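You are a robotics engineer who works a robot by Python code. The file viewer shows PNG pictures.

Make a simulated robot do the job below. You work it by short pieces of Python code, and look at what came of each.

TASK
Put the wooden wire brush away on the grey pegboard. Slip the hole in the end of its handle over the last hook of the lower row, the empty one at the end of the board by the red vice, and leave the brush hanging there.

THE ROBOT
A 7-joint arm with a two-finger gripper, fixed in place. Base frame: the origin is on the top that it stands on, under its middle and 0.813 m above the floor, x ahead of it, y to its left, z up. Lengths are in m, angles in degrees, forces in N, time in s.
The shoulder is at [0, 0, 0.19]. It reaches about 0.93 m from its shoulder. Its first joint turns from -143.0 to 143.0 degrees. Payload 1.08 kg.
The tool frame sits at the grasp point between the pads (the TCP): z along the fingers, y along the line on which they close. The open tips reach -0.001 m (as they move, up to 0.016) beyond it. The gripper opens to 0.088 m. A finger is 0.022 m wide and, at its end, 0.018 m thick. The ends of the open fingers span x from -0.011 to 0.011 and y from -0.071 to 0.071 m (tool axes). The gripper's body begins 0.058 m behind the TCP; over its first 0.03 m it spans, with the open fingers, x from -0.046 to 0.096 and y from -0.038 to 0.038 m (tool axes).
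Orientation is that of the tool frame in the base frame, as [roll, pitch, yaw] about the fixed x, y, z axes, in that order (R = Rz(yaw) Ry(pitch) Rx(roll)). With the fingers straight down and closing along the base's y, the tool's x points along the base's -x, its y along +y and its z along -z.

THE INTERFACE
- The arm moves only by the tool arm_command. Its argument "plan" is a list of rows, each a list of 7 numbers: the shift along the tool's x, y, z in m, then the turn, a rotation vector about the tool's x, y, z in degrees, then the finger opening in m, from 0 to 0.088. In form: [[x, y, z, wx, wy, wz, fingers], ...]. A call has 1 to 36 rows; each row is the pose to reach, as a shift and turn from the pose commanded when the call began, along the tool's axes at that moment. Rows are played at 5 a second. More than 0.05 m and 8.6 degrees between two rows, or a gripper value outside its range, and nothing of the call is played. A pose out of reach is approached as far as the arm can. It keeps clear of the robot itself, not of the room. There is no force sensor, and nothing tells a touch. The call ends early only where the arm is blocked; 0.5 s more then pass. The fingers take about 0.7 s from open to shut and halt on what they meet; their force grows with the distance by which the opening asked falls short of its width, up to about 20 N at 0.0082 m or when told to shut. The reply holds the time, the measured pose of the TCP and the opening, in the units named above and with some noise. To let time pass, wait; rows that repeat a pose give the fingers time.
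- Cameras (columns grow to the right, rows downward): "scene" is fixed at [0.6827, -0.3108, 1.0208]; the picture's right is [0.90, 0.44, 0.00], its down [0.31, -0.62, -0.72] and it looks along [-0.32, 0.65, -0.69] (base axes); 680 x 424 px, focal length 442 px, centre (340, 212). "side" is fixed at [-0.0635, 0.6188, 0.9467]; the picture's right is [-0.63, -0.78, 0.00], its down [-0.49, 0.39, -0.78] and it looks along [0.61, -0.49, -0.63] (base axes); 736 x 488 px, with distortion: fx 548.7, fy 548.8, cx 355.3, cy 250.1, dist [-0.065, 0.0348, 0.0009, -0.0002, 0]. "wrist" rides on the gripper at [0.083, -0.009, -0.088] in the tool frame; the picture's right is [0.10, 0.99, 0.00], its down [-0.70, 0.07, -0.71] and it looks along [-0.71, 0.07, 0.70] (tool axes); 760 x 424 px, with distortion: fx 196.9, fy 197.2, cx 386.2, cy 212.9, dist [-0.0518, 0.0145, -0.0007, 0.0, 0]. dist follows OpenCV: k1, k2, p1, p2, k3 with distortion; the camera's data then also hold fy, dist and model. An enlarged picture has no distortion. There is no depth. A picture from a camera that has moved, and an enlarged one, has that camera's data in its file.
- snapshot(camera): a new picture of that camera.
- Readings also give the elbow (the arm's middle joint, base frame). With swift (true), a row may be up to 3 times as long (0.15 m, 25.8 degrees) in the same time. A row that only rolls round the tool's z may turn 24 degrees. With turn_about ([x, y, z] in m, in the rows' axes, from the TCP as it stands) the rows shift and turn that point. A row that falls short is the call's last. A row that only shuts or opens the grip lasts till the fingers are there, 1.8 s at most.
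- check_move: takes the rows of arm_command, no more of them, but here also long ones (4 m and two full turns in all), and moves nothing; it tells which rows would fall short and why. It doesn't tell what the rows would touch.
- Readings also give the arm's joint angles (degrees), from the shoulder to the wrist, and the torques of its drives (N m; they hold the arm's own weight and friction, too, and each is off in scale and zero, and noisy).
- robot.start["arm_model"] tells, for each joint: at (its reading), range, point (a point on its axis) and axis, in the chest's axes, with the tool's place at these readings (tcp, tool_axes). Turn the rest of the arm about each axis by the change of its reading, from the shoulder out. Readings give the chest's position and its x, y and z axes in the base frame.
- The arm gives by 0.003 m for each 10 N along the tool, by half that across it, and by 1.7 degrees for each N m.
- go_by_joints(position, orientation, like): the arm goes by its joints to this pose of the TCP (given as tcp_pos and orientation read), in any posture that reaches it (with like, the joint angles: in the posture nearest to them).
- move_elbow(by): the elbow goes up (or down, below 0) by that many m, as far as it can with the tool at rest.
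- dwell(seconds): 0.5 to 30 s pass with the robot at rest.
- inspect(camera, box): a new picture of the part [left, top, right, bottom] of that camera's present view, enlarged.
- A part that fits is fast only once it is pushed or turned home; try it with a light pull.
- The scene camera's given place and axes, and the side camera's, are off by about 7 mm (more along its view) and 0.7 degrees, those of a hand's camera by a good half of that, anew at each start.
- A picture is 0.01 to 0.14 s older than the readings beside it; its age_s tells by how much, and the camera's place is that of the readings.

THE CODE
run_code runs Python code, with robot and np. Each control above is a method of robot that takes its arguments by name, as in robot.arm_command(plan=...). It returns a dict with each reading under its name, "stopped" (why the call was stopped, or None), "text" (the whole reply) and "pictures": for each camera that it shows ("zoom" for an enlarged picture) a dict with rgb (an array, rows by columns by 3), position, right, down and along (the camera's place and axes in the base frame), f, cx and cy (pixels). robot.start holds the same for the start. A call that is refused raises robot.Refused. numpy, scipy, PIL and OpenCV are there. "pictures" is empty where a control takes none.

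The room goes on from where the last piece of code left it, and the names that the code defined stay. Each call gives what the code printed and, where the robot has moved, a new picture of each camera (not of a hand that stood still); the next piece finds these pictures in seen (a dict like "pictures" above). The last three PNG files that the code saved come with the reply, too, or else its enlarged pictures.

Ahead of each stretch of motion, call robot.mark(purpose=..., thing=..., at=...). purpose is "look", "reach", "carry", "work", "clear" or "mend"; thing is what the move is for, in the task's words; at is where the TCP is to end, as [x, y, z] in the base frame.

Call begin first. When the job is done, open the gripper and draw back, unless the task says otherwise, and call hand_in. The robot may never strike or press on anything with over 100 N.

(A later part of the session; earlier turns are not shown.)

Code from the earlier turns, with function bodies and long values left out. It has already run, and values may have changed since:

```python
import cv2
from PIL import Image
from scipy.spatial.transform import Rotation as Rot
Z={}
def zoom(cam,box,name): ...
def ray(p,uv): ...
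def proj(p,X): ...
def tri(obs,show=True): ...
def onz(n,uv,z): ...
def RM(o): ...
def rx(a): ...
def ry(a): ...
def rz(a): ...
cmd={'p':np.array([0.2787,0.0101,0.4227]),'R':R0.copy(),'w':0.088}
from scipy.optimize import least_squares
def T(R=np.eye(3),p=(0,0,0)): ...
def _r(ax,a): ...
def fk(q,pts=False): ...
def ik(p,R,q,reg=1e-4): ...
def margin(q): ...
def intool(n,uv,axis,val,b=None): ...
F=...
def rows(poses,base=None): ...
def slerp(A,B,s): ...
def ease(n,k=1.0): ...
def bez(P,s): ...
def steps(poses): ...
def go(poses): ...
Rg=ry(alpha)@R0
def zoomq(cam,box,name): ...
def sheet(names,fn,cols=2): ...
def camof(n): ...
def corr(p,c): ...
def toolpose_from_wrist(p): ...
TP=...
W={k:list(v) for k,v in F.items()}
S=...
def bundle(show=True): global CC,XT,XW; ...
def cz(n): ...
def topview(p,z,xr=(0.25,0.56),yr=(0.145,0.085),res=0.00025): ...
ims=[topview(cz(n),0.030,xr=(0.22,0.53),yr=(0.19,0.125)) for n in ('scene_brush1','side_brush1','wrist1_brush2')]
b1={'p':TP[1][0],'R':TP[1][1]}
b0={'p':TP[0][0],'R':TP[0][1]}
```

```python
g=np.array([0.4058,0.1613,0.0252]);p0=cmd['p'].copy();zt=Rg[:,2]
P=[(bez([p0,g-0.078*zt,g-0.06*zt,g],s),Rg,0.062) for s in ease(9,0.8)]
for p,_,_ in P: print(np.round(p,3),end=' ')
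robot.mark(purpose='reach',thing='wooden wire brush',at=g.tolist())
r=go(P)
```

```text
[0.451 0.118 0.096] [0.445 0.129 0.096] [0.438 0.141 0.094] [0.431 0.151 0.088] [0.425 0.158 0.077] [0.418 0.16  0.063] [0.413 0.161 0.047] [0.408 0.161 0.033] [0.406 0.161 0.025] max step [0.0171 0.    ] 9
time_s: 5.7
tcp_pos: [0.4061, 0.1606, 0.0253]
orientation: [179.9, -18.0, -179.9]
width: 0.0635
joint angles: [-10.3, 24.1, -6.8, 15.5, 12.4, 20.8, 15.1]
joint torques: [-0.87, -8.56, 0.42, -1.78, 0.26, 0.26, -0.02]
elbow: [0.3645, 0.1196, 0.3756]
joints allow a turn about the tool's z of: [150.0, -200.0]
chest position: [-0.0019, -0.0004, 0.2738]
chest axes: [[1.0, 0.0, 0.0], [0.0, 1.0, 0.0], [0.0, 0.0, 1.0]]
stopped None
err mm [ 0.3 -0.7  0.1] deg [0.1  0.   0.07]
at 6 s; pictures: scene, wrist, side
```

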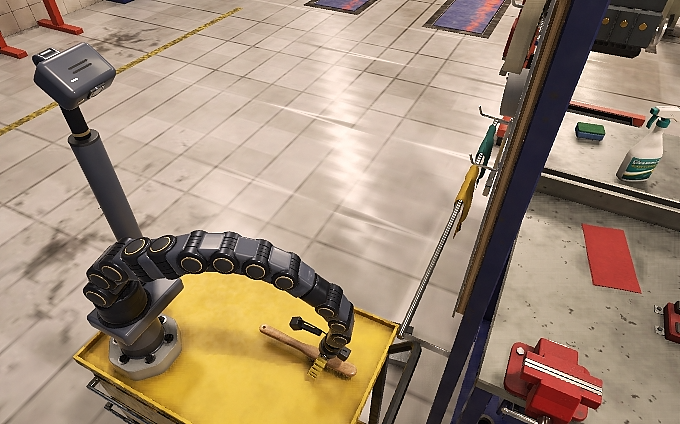

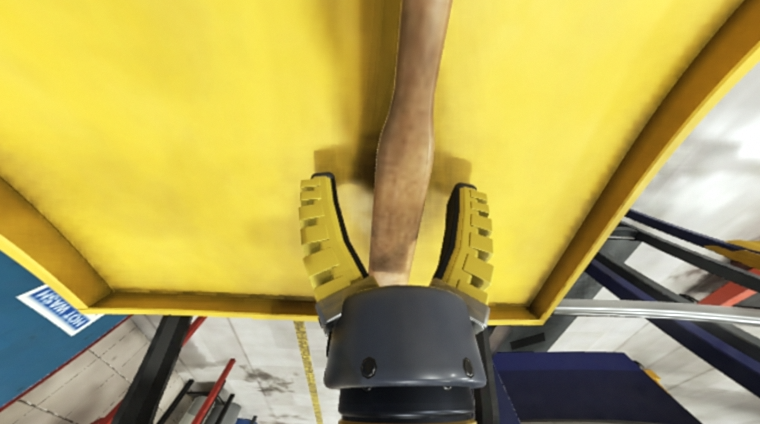

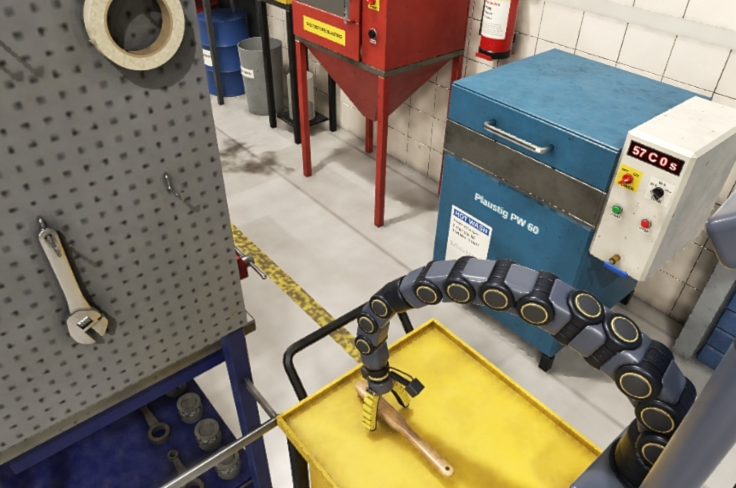

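```python
a=robot.snapshot(camera='wrist')['pictures']['wrist']['rgb'].astype(float);b=seen['wrist']['rgb'].astype(float)
d=np.abs(cv2.GaussianBlur(a-b,(0,0),2)).max(2)[:280,330:470];print('change',d.max())
if d.max()<40:
    robot.mark(purpose='reach',thing='wooden wire brush',at=g.tolist())
    r=go([(g,Rg,0.0)])
    zoom('side',[345,365,475,485],'side_g2');zoom('scene',[250,305,380,395],'scene_g2');zoom('wrist',[290,60,510,295],'wrist_g2')
```

```text
change 15.877782141089677
max step [0. 0.] 1
time_s: 6.2
tcp_pos: [0.4056, 0.1606, 0.0254]
orientation: [179.9, -18.0, -179.9]
width: 0.0268
joint angles: [-10.3, 24.1, -6.8, 15.6, 12.5, 20.8, 15.1]
joint torques: [-0.75, -8.81, 0.66, -1.8, 0.19, 0.04, 0.01]
elbow: [0.3646, 0.1192, 0.3775]
joints allow a turn about the tool's z of: [150.0, -200.0]
chest position: [-0.0019, -0.0004, 0.2738]
chest axes: [[1.0, 0.0, 0.0], [0.0, 1.0, 0.0], [0.0, 0.0, 1.0]]
stopped None
err mm [-0.2 -0.7  0.2] deg [0.1  0.   0.07]
side_g2 {'position': [-0.0635, 0.6188, 0.9467], 'right': [-0.6287, -0.7777, 0.0], 'down': [-0.4861, 0.393, -0.7806], 'along': [0.607, -0.4907, -0.6251], 'f': 2176.0, 'cx': 148.1, 'cy': -456.5, 'age_s': 0.066} (486, 736, 3)
scene_g2 {'position': [0.6827, -0.3108, 1.0208], 'right': [0.8967, 0.4427, 0.0], 'down': [0.3053, -0.6183, -0.7242], 'along': [-0.3206, 0.6494, -0.6896], 'f': 2079.8, 'cx': 457.8, 'cy': -438.1, 'age_s': 0.09} (424, 680, 3)
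wrist_g2 {'position': [0.3534, 0.1522, 0.1348], 'right': [-0.0992, 0.9945, 0.0341], 'down': [0.8859, 0.0727, 0.4581], 'along': [0.4531, 0.0756, -0.8882], 'f': 341.9, 'cx': 354.6, 'cy': 275.0, 'age_s': 0.036} (422, 760, 3)
at 6 s; pictures: scene, wrist, side, side_g2.png, scene_g2.png, wrist_g2.png
```

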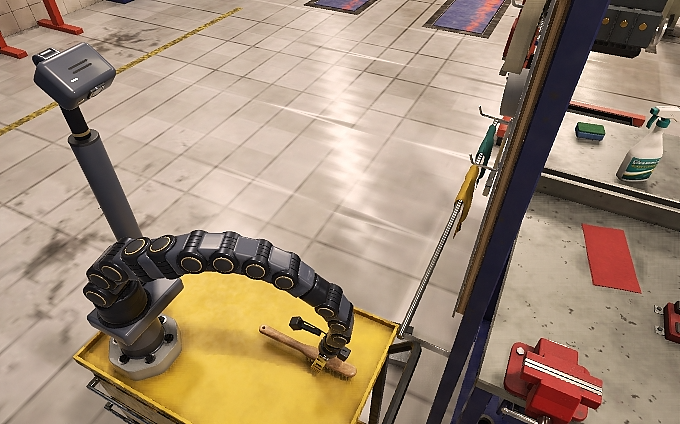

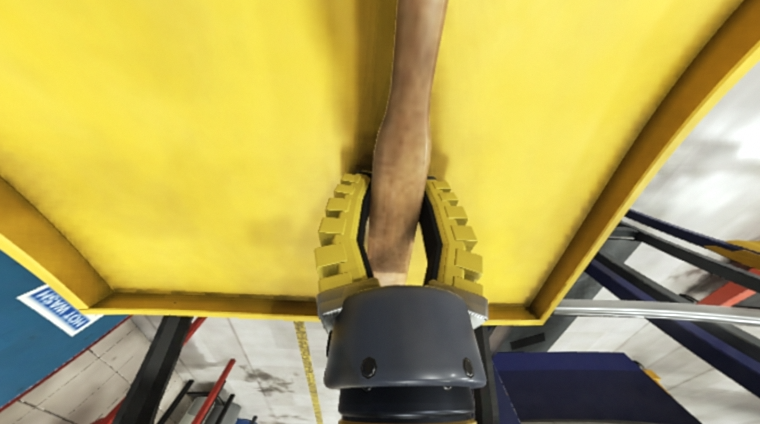

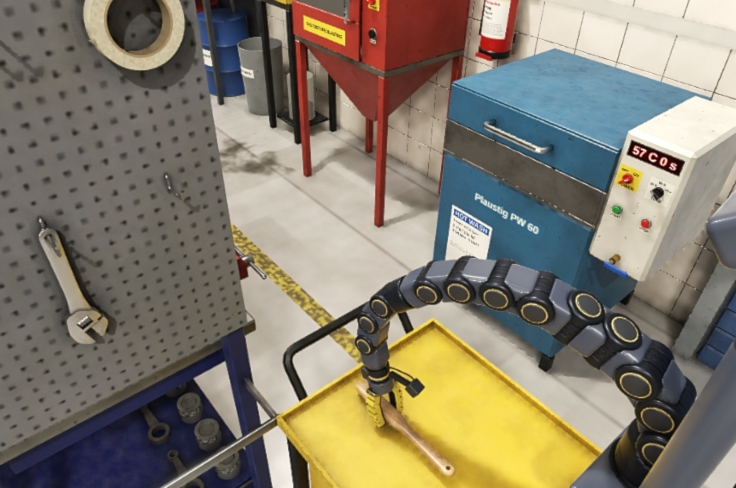

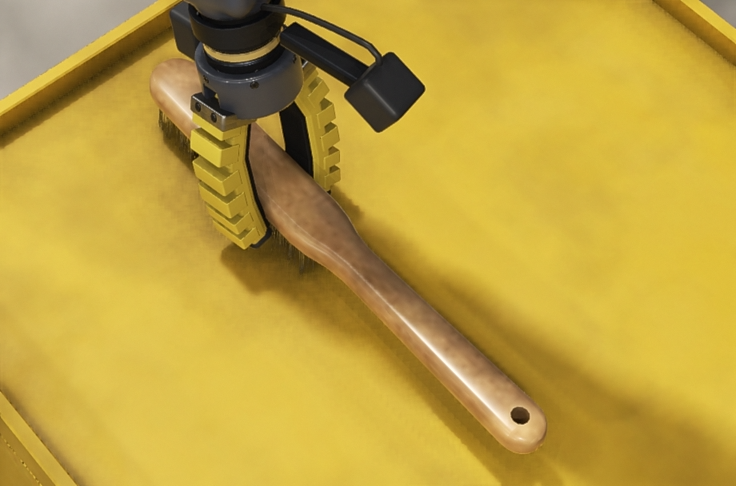

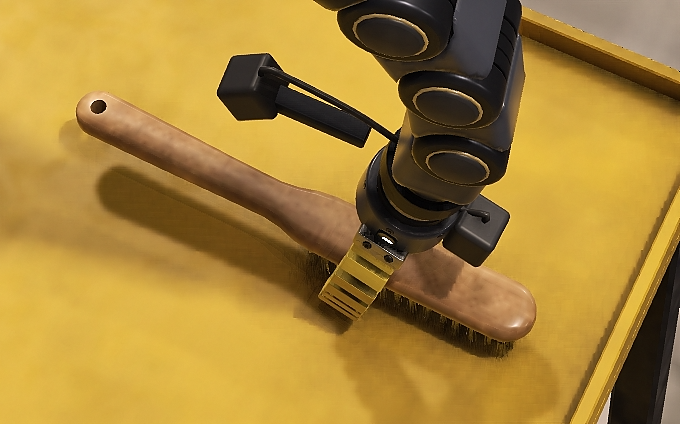

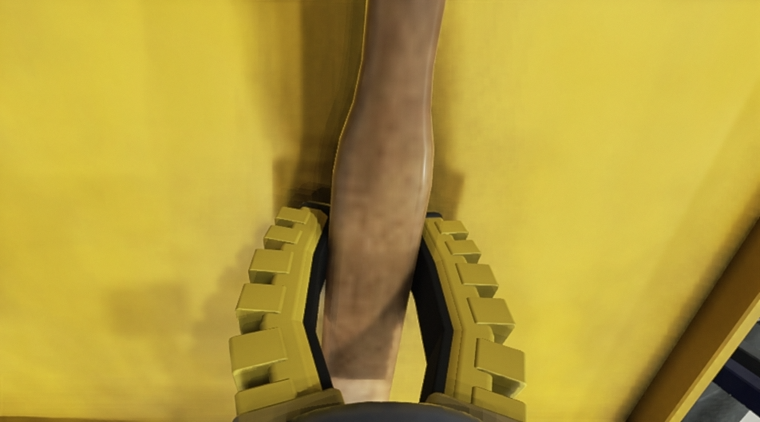

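```python
TP[2]=(np.array([0.4058,0.1606,0.0254]),RM([179.9,-18.0,-179.9]))
h=tri([(cz('side_g2'),(519.5,415)),(cz('scene_g2'),(98,106.5))])
ht=TP[2][1].T@(h-TP[2][0]);print('hole top in tool',ht, 'in brush axes',h-TP[2][0])
tip,bend,root=XW['tip'],XW['bend'],XW['root']
ut=(tip-bend)/np.linalg.norm(tip-bend)
hb=h-TP[2][0]-[0,0,0.0068]   # hole's middle from TCP, in the axes the brush lay in
def pose(hc,th,sw):
    Rb=ry(-th)@rz(180+sw);return hc-Rb@hb,Rb@Rg
def segd(o,d,L,tmax):
    ts=np.linspace(0,tmax,200)[:,None];R=o+d*ts
    pts=np.concatenate([a+(b-a)*np.linspace(0,1,6)[:,None] for a,b in zip(L,L[1:])])
    return np.min(np.linalg.norm(R[:,None]-pts[None],axis=2))
for sw,j7 in ((10,-140),(15,-150),(22,-160),(58,150)):
    q=np.array([-40,14,-3,8,-20,24,j7],float)
    for th,hc,s in ((25,tip+0.04*ut,sw),(25,tip+0.012*ut,sw),(25,bend,sw),(40,bend,sw),(55,bend,sw),(70,bend,sw),(87,bend+[.007,0,0],sw),(87,bend+[.015,0,0],0)):
        p,R=pose(hc,th,s);q,e,ea=ik(p,R,q);_,_,L=fk(q,True)
        o=[]
        for c in ('side_A','scene_A'):
            cp=cz(c)['position'];d=cp-tip;n=np.linalg.norm(d);d/=n
            o+=[round(segd(tip,d,L,n),3),round(segd(tip,d,[p+R@[0.03,0,-.1],p+R@[0.083,-.01,-.1]],n),3)]
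        print(sw,th,np.round(q).astype(int),round(e*1000),o)
```

```text
[0.242  0.1617 0.0374] res mm [[0.3, 0.2, -0.0], [-0.3, -0.2, 0.0]]
hole top in tool [0.15947117 0.00132574 0.03919831] in brush axes [-0.16378049  0.0011083   0.01200176]
10 25 [ -46   13   -4    7  -25   28 -142] 0 [np.float64(0.126), np.float64(0.062), np.float64(0.168), np.float64(0.189)]
10 25 [ -45   13   -4    8  -24   26 -140] 0 [np.float64(0.134), np.float64(0.061), np.float64(0.164), np.float64(0.17)]
10 25 [ -44   13   -4   10  -25   23 -138] 0 [np.float64(0.142), np.float64(0.065), np.float64(0.166), np.float64(0.15)]
10 40 [ -42   13   -7   16  -44   15 -114] 0 [np.float64(0.169), np.float64(0.096), np.float64(0.171), np.float64(0.155)]
10 55 [-37  14 -12  18 -75  13 -79] 0 [np.float64(0.175), np.float64(0.126), np.float64(0.175), np.float64(0.16)]
10 70 [ -32   17  -14   18 -101   17  -54] 0 [np.float64(0.179), np.float64(0.151), np.float64(0.179), np.float64(0.165)]
10 87 [ -25   23  -14   13 -122   21  -49] 0 [np.float64(0.182), np.float64(0.165), np.float64(0.182), np.float64(0.166)]
10 87 [ -29   27  -12    8 -118   21  -54] 0 [np.float64(0.183), np.float64(0.16), np.float64(0.183), np.float64(0.161)]
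15 25 [ -44   12   -4    8  -22   26 -148] 0 [np.float64(0.133), np.float64(0.071), np.float64(0.168), np.float64(0.187)]
15 25 [ -43   12   -4   10  -22   24 -146] 0 [np.float64(0.141), np.float64(0.069), np.float64(0.164), np.float64(0.168)]
15 25 [ -42   12   -4   11  -23   22 -144] 0 [np.float64(0.15), np.float64(0.072), np.float64(0.166), np.float64(0.148)]
15 40 [ -40   12   -7   17  -43   14 -120] 0 [np.float64(0.17), np.float64(0.099), np.float64(0.171), np.float64(0.155)]
15 55 [-35  13 -13  19 -76  12 -80] 0 [np.float64(0.175), np.float64(0.128), np.float64(0.175), np.float64(0.16)]
15 70 [ -30   16  -16   19 -104   15  -53] 0 [np.float64(0.179), np.float64(0.152), np.float64(0.179), np.float64(0.165)]
15 87 [ -23   22  -16   15 -123   21  -49] 0 [np.float64(0.182), np.float64(0.165), np.float64(0.182), np.float64(0.166)]
15 87 [ -28   27  -13    7 -118   21  -55] 0 [np.float64(0.183), np.float64(0.16), np.float64(0.183), np.float64(0.161)]
22 25 [ -42   11   -3   10  -19   25 -157] 0 [np.float64(0.14), np.float64(0.084), np.float64(0.167), np.float64(0.183)]
22 25 [ -41   11   -3   11  -19   23 -156] 0 [np.float64(0.148), np.float64(0.08), np.float64(0.164), np.float64(0.165)]
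22 25 [ -40   11   -3   13  -20   21 -154] 0 [np.float64(0.158), np.float64(0.081), np.float64(0.166), np.float64(0.146)]
22 40 [ -37   10   -7   18  -40   12 -130] 0 [np.float64(0.17), np.float64(0.104), np.float64(0.17), np.float64(0.154)]
22 55 [-31  12 -14  20 -78   9 -83] 0 [np.float64(0.175), np.float64(0.131), np.float64(0.175), np.float64(0.16)]
22 70 [ -26   15  -17   20 -108   14  -53] 0 [np.float64(0.178), np.float64(0.153), np.float64(0.178), np.float64(0.165)]
22 87 [ -19   21  -18   16 -125   20  -49] 0 [np.float64(0.181), np.float64(0.165), np.float64(0.181), np.float64(0.166)]
22 87 [ -27   28  -14    7 -117   21  -55] 0 [np.float64(0.183), np.float64(0.16), np.float64(0.183), np.float64(0.161)]
58 25 [-29  12   0   5  -2  28 146] 0 [np.float64(0.164), np.float64(0.137), np.float64(0.132), np.float64(0.147)]
58 25 [-28  12   0   7  -2  26 146] 0 [np.float64(0.163), np.float64(0.128), np.float64(0.137), np.float64(0.13)]
58 25 [-27  12   1   9  -2  24 145] 0 [np.float64(0.166), np.float64(0.121), np.float64(0.146), np.float64(0.114)]
58 40 [-27  10  -1  16 -10  12 150] 0 [np.float64(0.168), np.float64(0.127), np.float64(0.155), np.float64(0.131)]
58 55 [-18   9 -10  20 -16   3 166] 0 [np.float64(0.171), np.float64(0.138), np.float64(0.16), np.float64(0.145)]
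58 70 [-13  10 -16  22  29  -6 129] 0 [np.float64(0.173), np.float64(0.152), np.float64(0.163), np.float64(0.156)]
58 87 [-11  13 -17  22  31 -14 123] 0 [np.float64(0.175), np.float64(0.16), np.float64(0.165), np.float64(0.16)]
58 87 [-29  27 -12   8  62 -21 126] 0 [np.float64(0.183), np.float64(0.16), np.float64(0.183), np.float64(0.161)]
at 6 s; pictures: none, as the robot has not moved
```

```python
SW=12
hs=tip+0.04*ut+[-0.004,0,0]
pe,Re=pose(hs,25,SW);p0=cmd['p'].copy()
n=36;t=np.arange(1,n+1)/n
def trap(t,a,b,ra=0.2):
    x=np.linspace(0,1,1001);v=np.minimum(1,np.minimum(x,1-x)/ra);c=np.cumsum(v);c=(c-c[0])/(c[-1]-c[0]);return np.interp((t-a)/(b-a),x,c)
P=[]
for ti in t:
    s=trap(ti,0,1,0.25);sy=trap(ti,0.08,0.97,0.15);sp=trap(ti,0.2,0.95,0.3)
    p=bez([p0,p0+[0,0,0.2],pe+[-0.07,-0.06,0.0],pe],s)
    P.append((p,ry(-25*sp)@rz((180+SW)*sy)@Rg,0.0))
endt=ht+Rg.T@[-0.013,0,0];headt=Rg.T@[0.095,0,-0.02];q=np.array(r['joint angles'])
for i,(p,R,w) in enumerate(P):
    q,e,ea=ik(p,R,q)
    if i%3==2: print(i,np.round(p,3),'end',np.round(p+R@endt,3),'head',np.round(p+R@headt,3),np.round(q).astype(int),round(e*1000))
print(steps(P));print(robot.check_move(plan=rows(P))['text'])
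print('tape',tri([(cz('side_top'),(440,217)),(cz('scene_top'),(307,148))]))
```

```text
2 [0.406 0.161 0.037] end [0.229 0.163 0.049] head [0.501 0.161 0.017] [-10  23  -7  16  13  21  15] 0
5 [0.405 0.164 0.071] end [0.23  0.143 0.083] head [0.499 0.176 0.051] [-12  22  -7  16  12  23  10] 0
8 [0.403 0.172 0.13 ] end [0.244 0.095 0.141] head [0.488 0.214 0.11 ] [-15  19  -7  16   8  25  -3] 0
11 [0.399 0.19  0.202] end [0.278 0.06  0.21 ] head [0.464 0.26  0.184] [-20  17  -8  15   4  28 -18] 0
14 [0.396 0.213 0.272] end [0.329 0.049 0.278] head [0.432 0.302 0.255] [-25  14  -8  14  -1  30 -33] 0
17 [0.393 0.241 0.337] end [0.39  0.064 0.349] head [0.397 0.336 0.317] [-30  13  -8  13  -7  31 -49] 0
20 [0.394 0.271 0.395] end [0.451 0.105 0.42 ] head [0.365 0.359 0.368] [-35  12  -8  11 -13  32 -66] 0
23 [0.398 0.301 0.443] end [0.507 0.169 0.488] head [0.343 0.371 0.405] [-38  12  -8   9 -18  32 -85] 0
26 [0.407 0.329 0.477] end [0.55  0.249 0.544] head [0.335 0.372 0.428] [ -40   12   -8    8  -20   31 -104] 0
29 [0.42  0.351 0.494] end [0.576 0.332 0.575] head [0.341 0.36  0.438] [ -40   12   -8    8  -20   29 -125] 0
32 [0.43  0.362 0.498] end [0.583 0.389 0.582] head [0.353 0.346 0.44 ] [ -39   12   -8    8  -18   27 -141] 0
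35 [0.434 0.365 0.498] end [0.585 0.401 0.582] head [0.358 0.345 0.441] [ -39   12   -7    7  -18   27 -144] 0
(np.float64(0.024761285671306556), np.float64(7.172873779808158))
every row is in reach
[0.6163 0.4062 0.701 ] res mm [[1.6, 1.5, 3.2], [-1.6, -1.5, -3.2]]
tape [0.61634031 0.40617959 0.70104731]
at 6 s; pictures: scene, wrist, side
```

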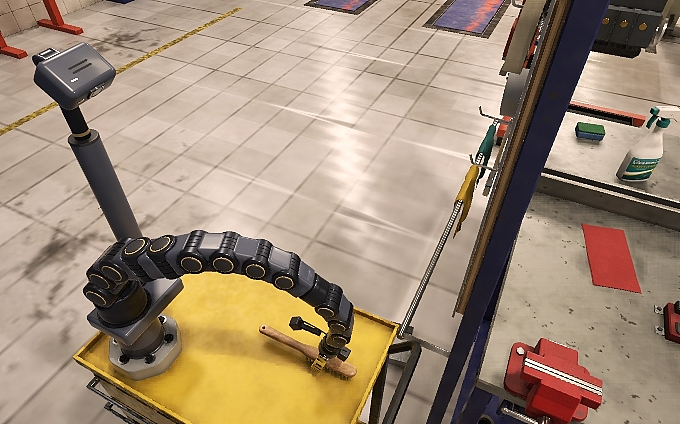

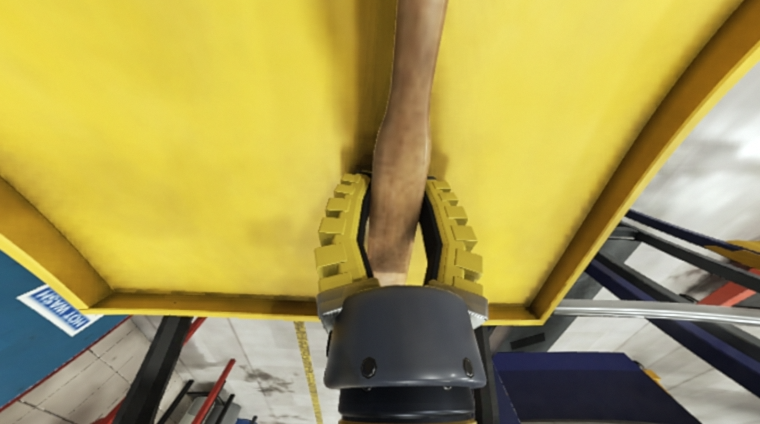

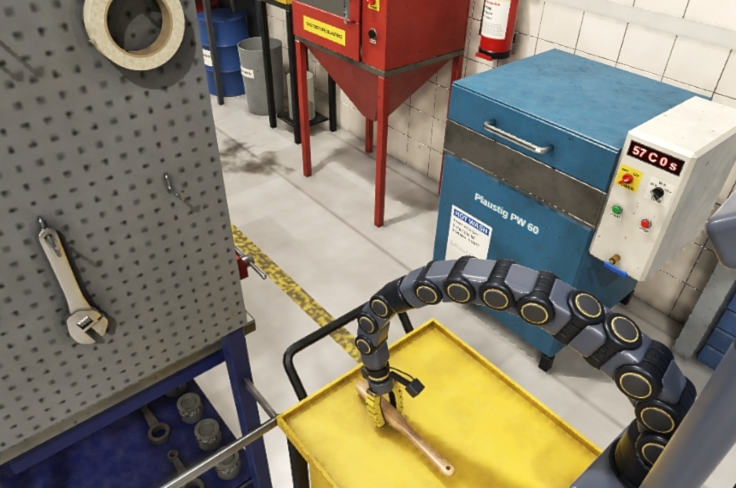

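```python
robot.mark(purpose='carry',thing='wooden wire brush',at=pe.tolist())
r=go(P)
zoom('side',[150,130,260,230],'side_s3');zoom('scene',[420,115,520,190],'scene_s3');zoom('wrist',[290,0,510,295],'wrist_s3')
```

```text
max step [0.0248 7.1729] 36
time_s: 13.7
tcp_pos: [0.4339, 0.3658, 0.4975]
orientation: [173.1, -42.3, 15.6]
width: 0.0264
joint angles: [-15.9, 12.7, -18.6, 3.2, 0.2, 29.7, -143.2]
joint torques: [-0.8, -8.9, 3.87, -3.74, -0.69, -0.9, 0.02]
elbow: [0.1751, 0.2094, 0.5945]
joints allow a turn about the tool's z of: [310.0, -30.0]
chest position: [-0.0019, -0.0004, 0.2738]
chest axes: [[1.0, 0.0, 0.0], [0.0, 1.0, 0.0], [0.0, 0.0, 1.0]]
stopped None
err mm [ 0.3  0.6 -0.6] deg [-0.06  0.    0.04]
side_s3 {'position': [-0.0635, 0.6188, 0.9467], 'right': [-0.6287, -0.7777, 0.0], 'down': [-0.4861, 0.393, -0.7806], 'along': [0.607, -0.4907, -0.6251], 'f': 2633.4, 'cx': 1095.4, 'cy': 583.2, 'age_s': 0.052} (486, 736, 3)
scene_s3 {'position': [0.6827, -0.3108, 1.0208], 'right': [0.8967, 0.4427, 0.0], 'down': [0.3053, -0.6183, -0.7242], 'along': [-0.3206, 0.6494, -0.6896], 'f': 2495.7, 'cx': -394.9, 'cy': 548.4, 'age_s': 0.076} (424, 680, 3)
wrist_s3 {'position': [0.431, 0.3848, 0.6183], 'right': [0.2636, -0.9519, 0.1562], 'down': [-0.9646, -0.2583, 0.0537], 'along': [-0.0108, -0.1649, -0.9863], 'f': 270.8, 'cx': 359.9, 'cy': 305.5, 'age_s': 0.022} (422, 760, 3)
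at 14 s; pictures: scene, wrist, side, side_s3.png, scene_s3.png, wrist_s3.png
```

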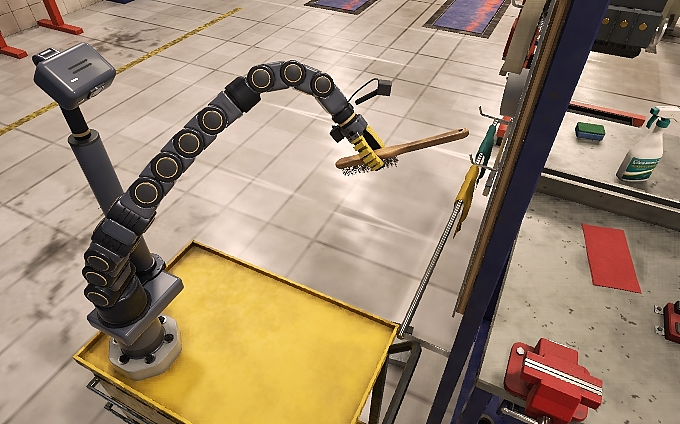

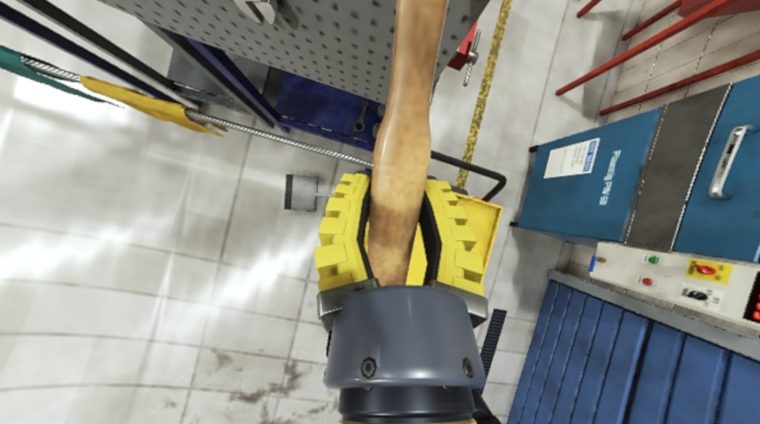

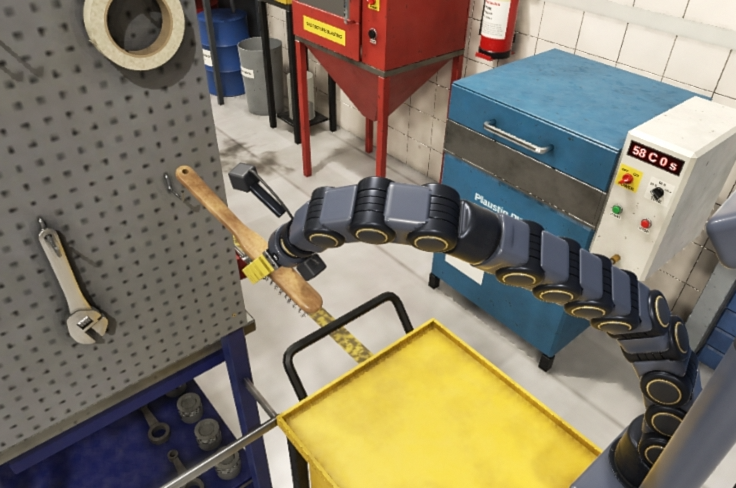

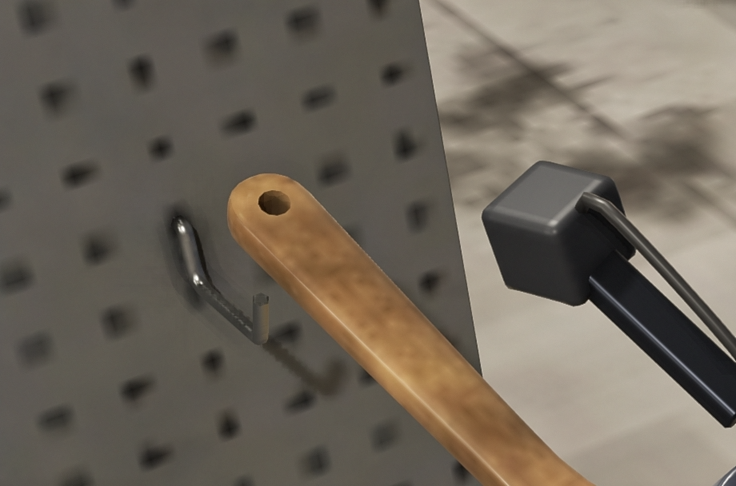

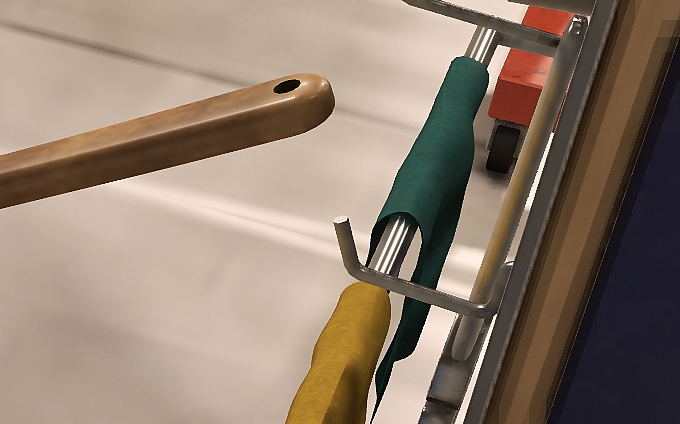

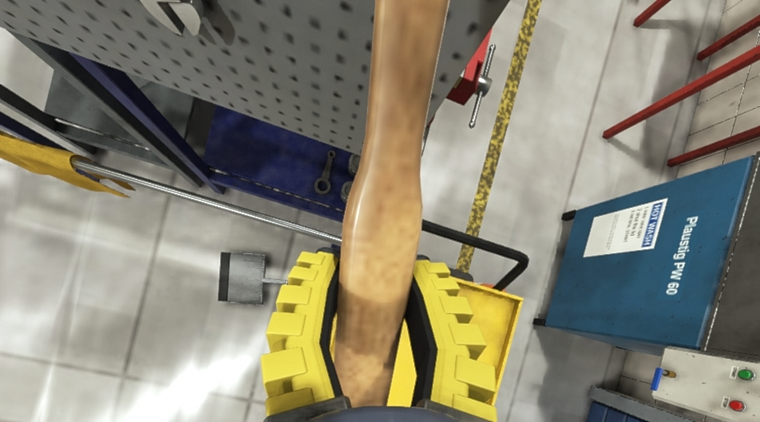

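```python
zoom('side',[160,158,215,208],'side_h3');zoom('scene',[440,120,505,176],'scene_h3');zoom('scene',[325,105,480,190],'scene_b3')
```

```text
side_h3 {'position': [-0.0635, 0.6188, 0.9467], 'right': [-0.6287, -0.7777, 0.0], 'down': [-0.4861, 0.393, -0.7806], 'along': [0.607, -0.4907, -0.6251], 'f': 5266.7, 'cx': 1990.3, 'cy': 892.7, 'age_s': 0.052} (486, 736, 3)
scene_h3 {'position': [0.6827, -0.3108, 1.0208], 'right': [0.8967, 0.4427, 0.0], 'down': [0.3053, -0.6183, -0.7242], 'along': [-0.3206, 0.6494, -0.6896], 'f': 3342.5, 'cx': -663.2, 'cy': 696.6, 'age_s': 0.076} (424, 680, 3)
scene_b3 {'position': [0.6827, -0.3108, 1.0208], 'right': [0.8967, 0.4427, 0.0], 'down': [0.3053, -0.6183, -0.7242], 'along': [-0.3206, 0.6494, -0.6896], 'f': 1936.7, 'cx': 65.8, 'cy': 495.0, 'age_s': 0.076} (424, 680, 3)
at 14 s; pictures: side_h3.png, scene_h3.png, scene_b3.png
```

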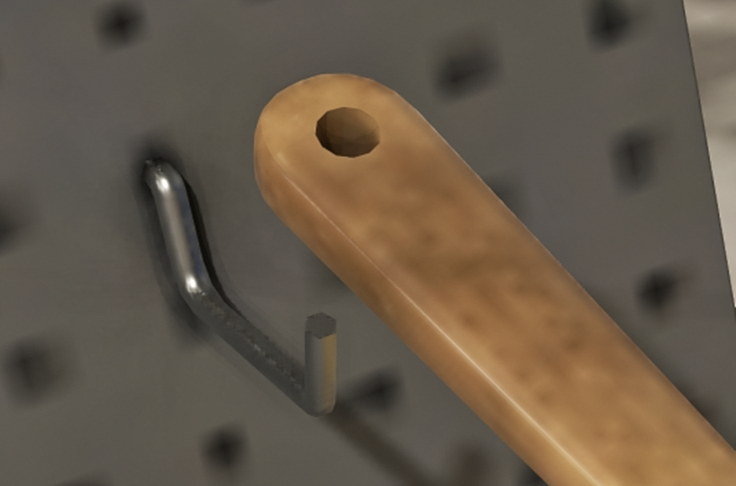

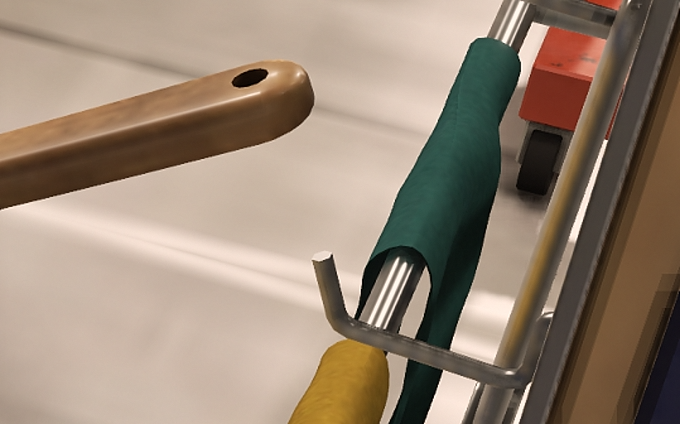

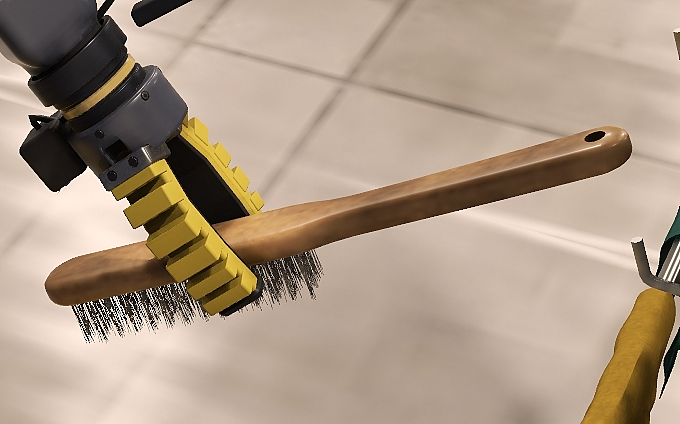

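```python
zoom('side',[172,161,198,183],'side_hh3');zoom('scene',[446,124,474,142],'scene_hh3');zoom('side',[165,155,345,325],'side_b3')
```

```text
side_hh3 {'position': [-0.0635, 0.6188, 0.9467], 'right': [-0.6287, -0.7777, 0.0], 'down': [-0.4861, 0.393, -0.7806], 'along': [0.607, -0.4907, -0.6251], 'f': 8177.2, 'cx': 2924.7, 'cy': 1416.2, 'age_s': 0.052} (486, 736, 3)
scene_hh3 {'position': [0.6827, -0.3108, 1.0208], 'right': [0.8967, 0.4427, 0.0], 'down': [0.3053, -0.6183, -0.7242], 'along': [-0.3206, 0.6494, -0.6896], 'f': 7063.4, 'cx': -1580.0, 'cy': 1476.0, 'age_s': 0.076} (424, 680, 3)
side_b3 {'position': [-0.0635, 0.6188, 0.9467], 'right': [-0.6287, -0.7777, 0.0], 'down': [-0.4861, 0.393, -0.7806], 'along': [0.607, -0.4907, -0.6251], 'f': 1556.8, 'cx': 654.9, 'cy': 272.4, 'age_s': 0.052} (486, 736, 3)
at 14 s; pictures: side_hh3.png, scene_hh3.png, side_b3.png
```

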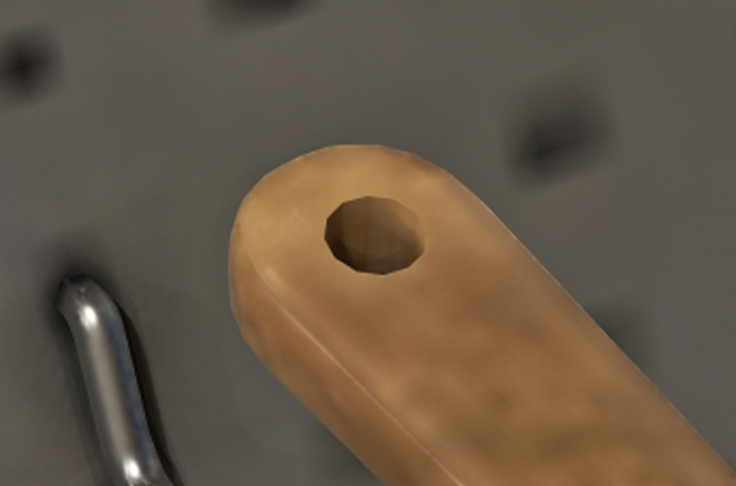

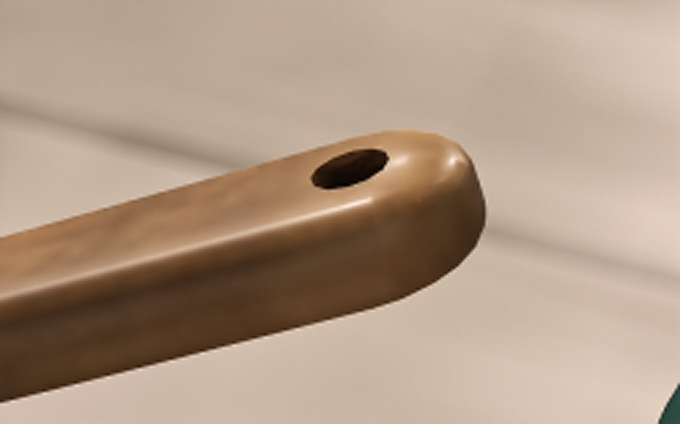

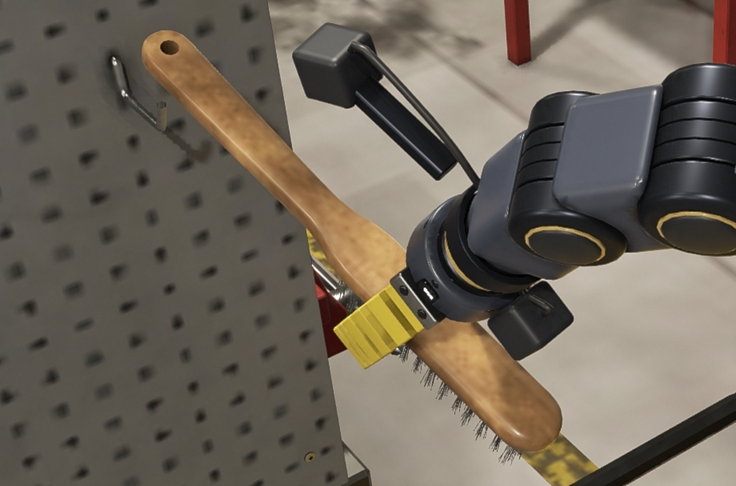

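```python
def meas(r): return np.array(r['tcp_pos']),RM(r['orientation'])
TP[3]=meas(r)
S+=[('scene_b3',3,1,1,(134,161)),('scene_b3',3,-1,1,(111.5,175)),('side_b3',3,1,-1,(404,290)),('side_b3',3,-1,-1,(422,313)),
    ('side_g2',2,-1,1,(198,106)),('side_g2',2,1,1,(213,117)),('scene_g2',2,1,-1,(367,245)),('scene_g2',2,-1,-1,(388,258))]
W['hole3']=[('side_hh3',(375,235)),('scene_hh3',(350,169))]
W['tip']=F['tip']+[('side_h3',(320.5,325)),('scene_h3',(322,256.5))]
bundle()
tip,bend,root=XW['tip'],XW['bend'],XW['root'];ut=(tip-bend)/np.linalg.norm(tip-bend)
print('hole in tool',TP[3][1].T@(XW['hole3']-TP[3][0]))
h=tri([(cz('side_g2'),(519.5,415)),(cz('scene_g2'),(98,106.5))]);print('before',TP[2][1].T@(h-TP[2][0]))
def rim(n,c,R=70,sign=1):
    a=cv2.GaussianBlur(Z[n]['rgb'][:,:,0].astype('f4'),(0,0),1.0);pts=[]
    for th in np.radians(np.arange(0,360,6)):
        rr=np.arange(6,R,0.25);u=c[0]+rr*np.cos(th);v=c[1]+rr*np.sin(th)
        s=cv2.remap(a,u[None].astype('f4'),v[None].astype('f4'),cv2.INTER_LINEAR)[0];gd=np.gradient(cv2.GaussianBlur(s[None],(0,0),3)[0])
        i=np.argmax(gd)
        if gd[i]>0.6: pts.append((u[i],v[i]))
    return np.array(pts)
def circ(obs,c0,n0):
    def f(x):
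        n=n0+x[3]*e1+x[4]*e2;n/=np.linalg.norm(n);out=[]
        for p,pts in obs:
            for uv in pts:
                o,d=ray(p,uv);X=o+d*((x[:3]-o)@n)/(d@n);out.append((np.linalg.norm(X-x[:3])-x[5])*1e4)
        return np.array(out)
    e1=np.cross(n0,[0,1,0]);e1/=np.linalg.norm(e1);e2=np.cross(n0,e1)
    s=least_squares(f,np.r_[c0,0,0,0.0045],loss='soft_l1',x_scale=[.001]*3+[.1,.1,.001]);x=s.x;n=n0+x[3]*e1+x[4]*e2
    return x[:3],n/np.linalg.norm(n),x[5],np.std(s.fun)/10
A=rim('scene_hh3',(350,169),48);B=rim('side_hh3',(375,235),60)
print(cv2.fitEllipse(A.astype('f4')),cv2.fitEllipse(B.astype('f4')))
c,nn,rad,sd=circ([(cz('scene_hh3'),A),(cz('side_hh3'),B)],XW['hole3'],ut);print(c,nn,rad,sd,'ut',ut,np.degrees(np.arctan2(nn[2],-nn[0])))
c,nn,rad,sd=circ([(cz('scene_hh3'),A)],XW['hole3'],ut);print(nn,rad,sd)
```

```text
cost 57.16336178697349
scene [-7.2  4.4  9.2] [ 0.67  0.54 -0.45]
side [-1.7 -1.1  1.4] [ 0.37 -0.21 -0.34]
wrist [-5.1  1.8  1.9] [-0.37 -0.01  0.22]
tip [0.5995 0.4014 0.5361]
bend [0.608  0.4015 0.5179]
root [0.6525 0.4021 0.5156]
hole [0.2773 0.1165 0.0382]
Ait [0.5324 0.3306 0.015 ]
Aib [0.5305 0.3277 0.0012]
Aot [0.5405 0.3374 0.0151]
Bit [ 0.5333 -0.093   0.015 ]
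Bib [ 5.32e-01 -9.16e-02 -3.00e-04]
Bot [ 0.5411 -0.1008  0.0151]
mark [0.5331 0.2677 0.0071]
hole1 [0.2432 0.1617 0.0367]
hole3 [0.573  0.4005 0.5798]
screw [ 0.0059  0.0307 -0.0701]
[[ 0.0108  0.0719 -0.0152]
 [ 0.0111  0.0301 -0.0649]
 [ 0.0112  0.0525 -0.0002]
 [ 0.0111  0.0399  0.0047]
 [ 0.0112  0.0239 -0.0488]]
[('hole', 'side_end0', [3.6, 0.5]), ('Ait', 'scene_A', [-3.4, 0.9]), ('Aib', 'scene_A', [2.3, 2.8]), ('Bit', 'side_g1', [-0.2, 3.5]), ('Bib', 'side_g1', [-2.0, -2.8]), ('Bib', 'wrist_brush0', [0.9, 2.9]), ('S', 'side_g2', [0.7, -3.8]), ('S', 'side_g2', [1.0, -4.3]), ('M', 'wrist_fing0', [-0.0, -8.6]), ('M', 'wrist_fing0', [-0.3, 11.3])]
hole in tool [ 0.16141456 -0.00029858  0.03578653]
[0.2414 0.1623 0.0389] res mm [[0.4, 0.3, -0.0], [-0.4, -0.3, 0.0]]
before [0.1605664  0.00191672 0.03797545]
((349.3320617675781, 168.54928588867188), (32.34599685668945, 80.47051239013672), 71.25872802734375) ((372.60955810546875, 235.3666229248047), (77.08990478515625, 97.42292022705078), 104.85797119140625)
[0.57299731 0.40051007 0.57986848] [-0.44203607 -0.01997499  0.89677484] 0.004267060604783792 0.27776184401447523 ut [-0.42347002 -0.00258958  0.90590642] 63.76050236028693
[-0.45486174 -0.11813216  0.88269224] 1.2524133047310412e-06 8.653436290691298e-05
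at 14 s; pictures: none, as the robot has not moved
```

```python
TH=0.0135;DH=0.009;RW=0.0025
us=(root-bend)/np.linalg.norm(root-bend)
def clear2d(c,th):
    # c: hole's middle from the bend (x,z); th: pitch of the brush (25 on the tip, 87 on the shank)
    a=np.array([-np.sin(np.radians(th)),np.cos(np.radians(th))]);l=np.array([a[1],-a[0]])
    s=np.linspace(0,0.02,101)[:,None];Pw=np.r_[s*ut[[0,2]],s*us[[0,2]]]-c
    A=np.maximum(np.abs(Pw@a)-TH/2,0);Lt=Pw@l;out=[]
    for sg in (1,-1):
        d=DH/2-sg*Lt;out.append(np.min(np.where(A>0,np.hypot(A,np.maximum(d,0)),d)))
    return min(out)-RW
gx=np.arange(-0.008,0.0121,0.00025)
for th in (25,30,35,40,45,50,56,62,67,72,77,82,87):
    Cm=np.array([[clear2d(np.array([x,z]),th) for x in gx] for z in gx]);Xg,Zg=np.meshgrid(gx,gx)
    sc=Cm-0.03*np.hypot(Xg,Zg);i,j=np.unravel_index(np.argmax(sc),sc.shape);print(th,np.round([gx[j]*1000,gx[i]*1000,Cm[i,j]*1000],2))
# the hole in the tool frame
pm,Rm=TP[3];nh=Rm.T@(nn:=np.array([-0.44,-0.012,0.898]));nh/=np.linalg.norm(nh)
hcT=Rm.T@(XW['hole3']-pm)-nh*TH/2
def align(a,b):
    v=np.cross(a,b);return Rot.from_rotvec(v/np.linalg.norm(v)*np.arctan2(np.linalg.norm(v),a@b)).as_matrix()
Rt=align(cmd['R']@nh,ut)@cmd['R']
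hc1=tip+ut*(TH/2+0.005);p1=hc1-Rt@hcT
h0=cmd['p']+cmd['R']@hcT;Rs=cmd['R'].copy()
P=[]
for s in ease(6,0.8):
    R=slerp(Rs,Rt,s);P.append((bez([h0,hc1+0.012*ut,hc1],s)-R@hcT,R,0.0))
robot.mark(purpose='carry',thing='wooden wire brush',at=p1.tolist())
r=go(P)
zoom('side',[162,166,208,206],'side_h4');zoom('scene',[448,132,502,172],'scene_h4')
```

```text
25 [-4.25  9.    1.95]
30 [-3.5  7.5  1.4]
35 [-2.75  6.    0.8 ]
40 [-2.    5.    0.32]
45 [-1.    3.75  0.02]
50 [ 0.    2.75 -0.22]
56 [ 1.5   1.75 -0.29]
62 [ 2.75  1.   -0.17]
67 [ 4.    0.5  -0.02]
72 [5.25 0.   0.37]
77 [ 6.5  -0.25  0.74]
82 [ 9.5  -0.5   1.39]
87 [ 9.5  -0.5   1.99]
max step [0.0076 0.2794] 6
time_s: 15.1
tcp_pos: [0.4519, 0.3672, 0.4739]
orientation: [173.0, -41.4, 15.4]
width: 0.0264
joint angles: [-15.2, 14.0, -18.9, 2.9, -1.6, 29.2, -142.5]
joint torques: [-0.59, -8.94, 3.72, -4.44, -0.56, -0.76, 0.01]
elbow: [0.198, 0.2136, 0.5826]
joints allow a turn about the tool's z of: [310.0, -30.0]
chest position: [-0.0019, -0.0004, 0.2738]
chest axes: [[1.0, 0.0, 0.0], [0.0, 1.0, 0.0], [0.0, 0.0, 1.0]]
stopped None
err mm [1.  0.5 0.5] deg [ 0.15 -0.2   0.01]
side_h4 {'position': [-0.0635, 0.6188, 0.9467], 'right': [-0.6287, -0.7777, 0.0], 'down': [-0.4861, 0.393, -0.7806], 'along': [0.607, -0.4907, -0.6251], 'f': 6569.4, 'cx': 2421.5, 'cy': 1016.9, 'age_s': 0.036} (486, 736, 3)
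scene_h4 {'position': [0.6827, -0.3108, 1.0208], 'right': [0.8967, 0.4427, 0.0], 'down': [0.3053, -0.6183, -0.7242], 'along': [-0.3206, 0.6494, -0.6896], 'f': 4679.5, 'cx': -1091.0, 'cy': 848.0, 'age_s': 0.06} (424, 680, 3)
at 15 s; pictures: scene, wrist, side, side_h4.png, scene_h4.png
```

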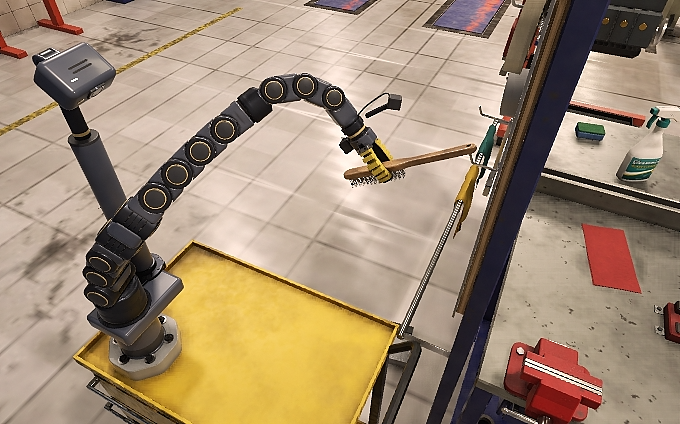

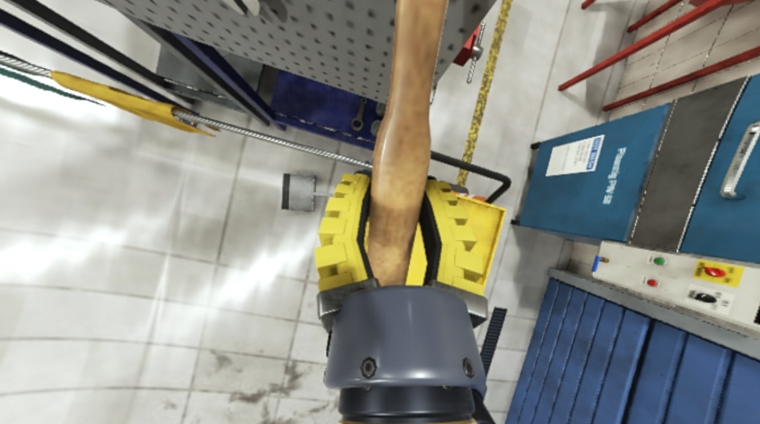

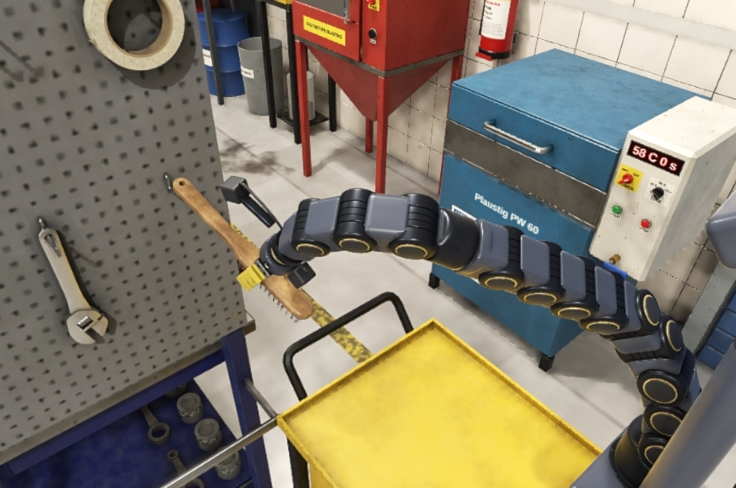

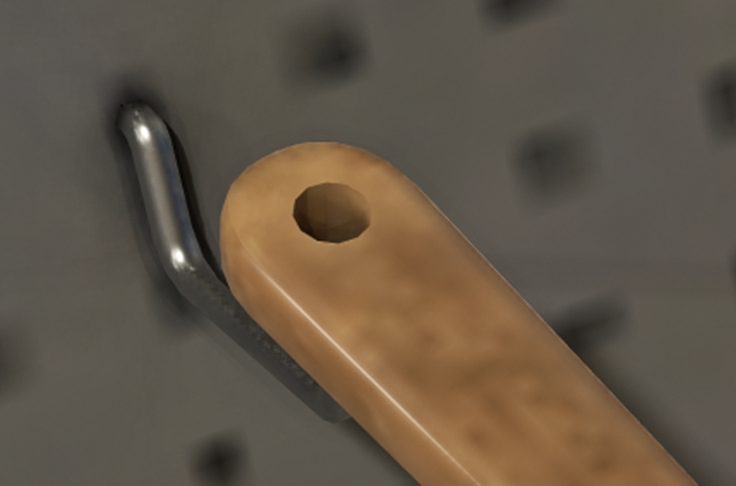

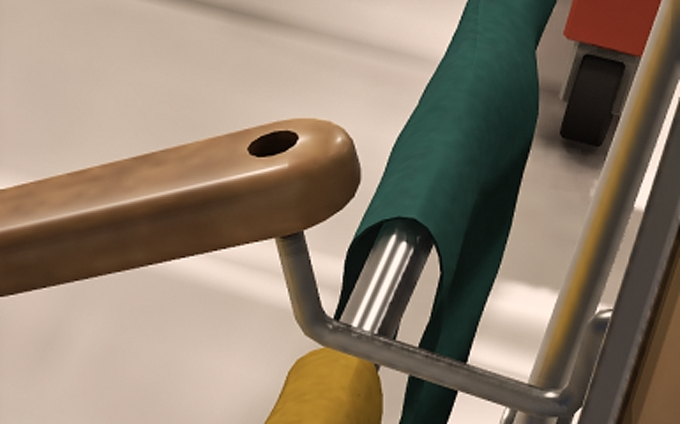

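```python
e1=np.cross([0,1,0],ut);e1/=np.linalg.norm(e1);e2=np.cross(ut,e1);Bt=np.c_[e1,e2,ut]
def hole_now(ns,cs,nc,cc):
    h=tri([(cz(ns),cs),(cz(nc),cc)]);print('hole top from tip (toward board, left, along) mm',np.round(1000*Bt.T@(h-tip),2));return h
print(e1,e2)
tri([(cz('side_h3'),(320.5,325)),(cz('scene_h3'),(322,256.5))]);print(tip)
print(cv2.fitEllipse(rim('scene_h4',(273,144),34).astype('f4')))
h4=hole_now('side_h4',(332,212.5),'scene_h4',(273,143.5))
pm,Rm=meas(r);print('tool',Rm.T@(h4-pm), 'was',hcT+nh*TH/2)
zoomq('side',[162,166,208,206],'side_h4b');zoomq('scene',[448,132,502,172],'scene_h4b')
for n,m in (('side_h4','side_h4b'),('scene_h4','scene_h4b')):
    print(np.abs(cv2.GaussianBlur(Z[n]['rgb'].astype(float)-Z[m]['rgb'],(0,0),2)).max())
print(cv2.fitEllipse(rim('scene_h4b',(273,144),34).astype('f4')))
```

```text
[ 0.90590945 -0.          0.42347144] [-0.00109661  0.99999665  0.00234592]
[0.5994 0.4015 0.5361] res mm [[0.0, 0.0, 0.0], [-0.0, -0.0, -0.0]]
[0.59952287 0.40141803 0.53610195]
((272.63775634765625, 143.40223693847656), (22.411222457885742, 52.43366241455078), 73.16869354248047)
[0.5931 0.4019 0.5523] res mm [[0.0, 0.0, 0.0], [-0.0, -0.0, -0.0]]
hole top from tip (toward board, left, along) mm [ 1.07  0.51 17.39]
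tool [ 0.1608997  -0.00051299  0.0375316 ] was [ 0.16141456 -0.00029858  0.03578653]
1.2440492066966273
1.2679256755309836
((272.64739990234375, 143.3953399658203), (22.40365219116211, 52.42656707763672), 73.20175170898438)
at 15 s; pictures: 087_zoom.png, 088_zoom.png
```

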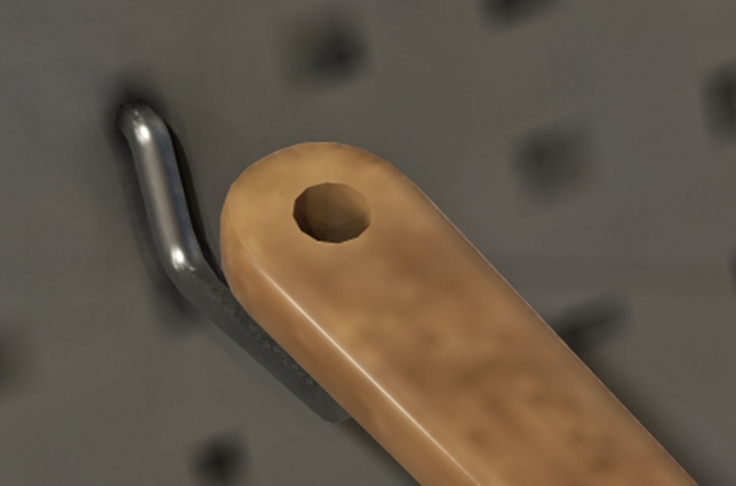

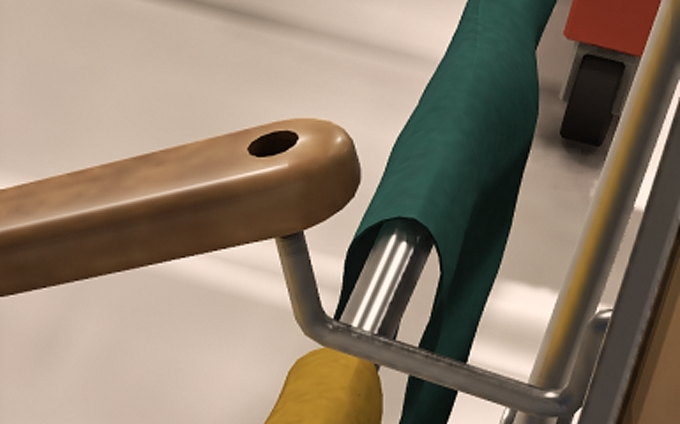

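```python
hcT=cmd['R'].T@(h4-cmd['p'])-nh*TH/2
R=cmd['R'].copy();P=[]
for a,o in ((0.0162,0.3),(0.0145,0),(0.012,0),(0.009,0),(0.0055,0),(0.002,0),(-0.0012,0),(-0.0035,0)):
    hc=tip+ut*(a-TH/2)+o*(0.00107*e1+0.0005*e2);P.append((hc-R@hcT,R,0.0))
robot.mark(purpose='carry',thing='wooden wire brush',at=P[-1][0].tolist())
r=go(P)
zoom('side',[162,172,208,212],'side_h5');zoom('scene',[448,140,502,180],'scene_h5')
```

```text
max step [0.0035 0.    ] 8
time_s: 17.1
tcp_pos: [0.459, 0.3663, 0.453]
orientation: [173.1, -41.4, 15.4]
width: 0.0264
joint angles: [-14.9, 13.5, -19.4, 4.8, -0.3, 27.1, -141.9]
joint torques: [-1.02, -8.56, 3.69, -4.41, -0.54, -0.74, 0.01]
elbow: [0.1936, 0.2152, 0.5738]
joints allow a turn about the tool's z of: [310.0, -30.0]
chest position: [-0.0019, -0.0004, 0.2738]
chest axes: [[1.0, 0.0, 0.0], [0.0, 1.0, 0.0], [0.0, 0.0, 1.0]]
stopped None
err mm [ 0.2  0.  -1. ] deg [ 0.22 -0.18  0.08]
side_h5 {'position': [-0.0635, 0.6188, 0.9467], 'right': [-0.6287, -0.7777, 0.0], 'down': [-0.4861, 0.393, -0.7806], 'along': [0.607, -0.4907, -0.6251], 'f': 6583.4, 'cx': 2425.3, 'cy': 945.9, 'age_s': 0.036} (486, 736, 3)
scene_h5 {'position': [0.6827, -0.3108, 1.0208], 'right': [0.8967, 0.4427, 0.0], 'down': [0.3053, -0.6183, -0.7242], 'along': [-0.3206, 0.6494, -0.6896], 'f': 4679.5, 'cx': -1091.0, 'cy': 763.2, 'age_s': 0.061} (424, 680, 3)
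at 17 s; pictures: scene, wrist, side, side_h5.png, scene_h5.png
```

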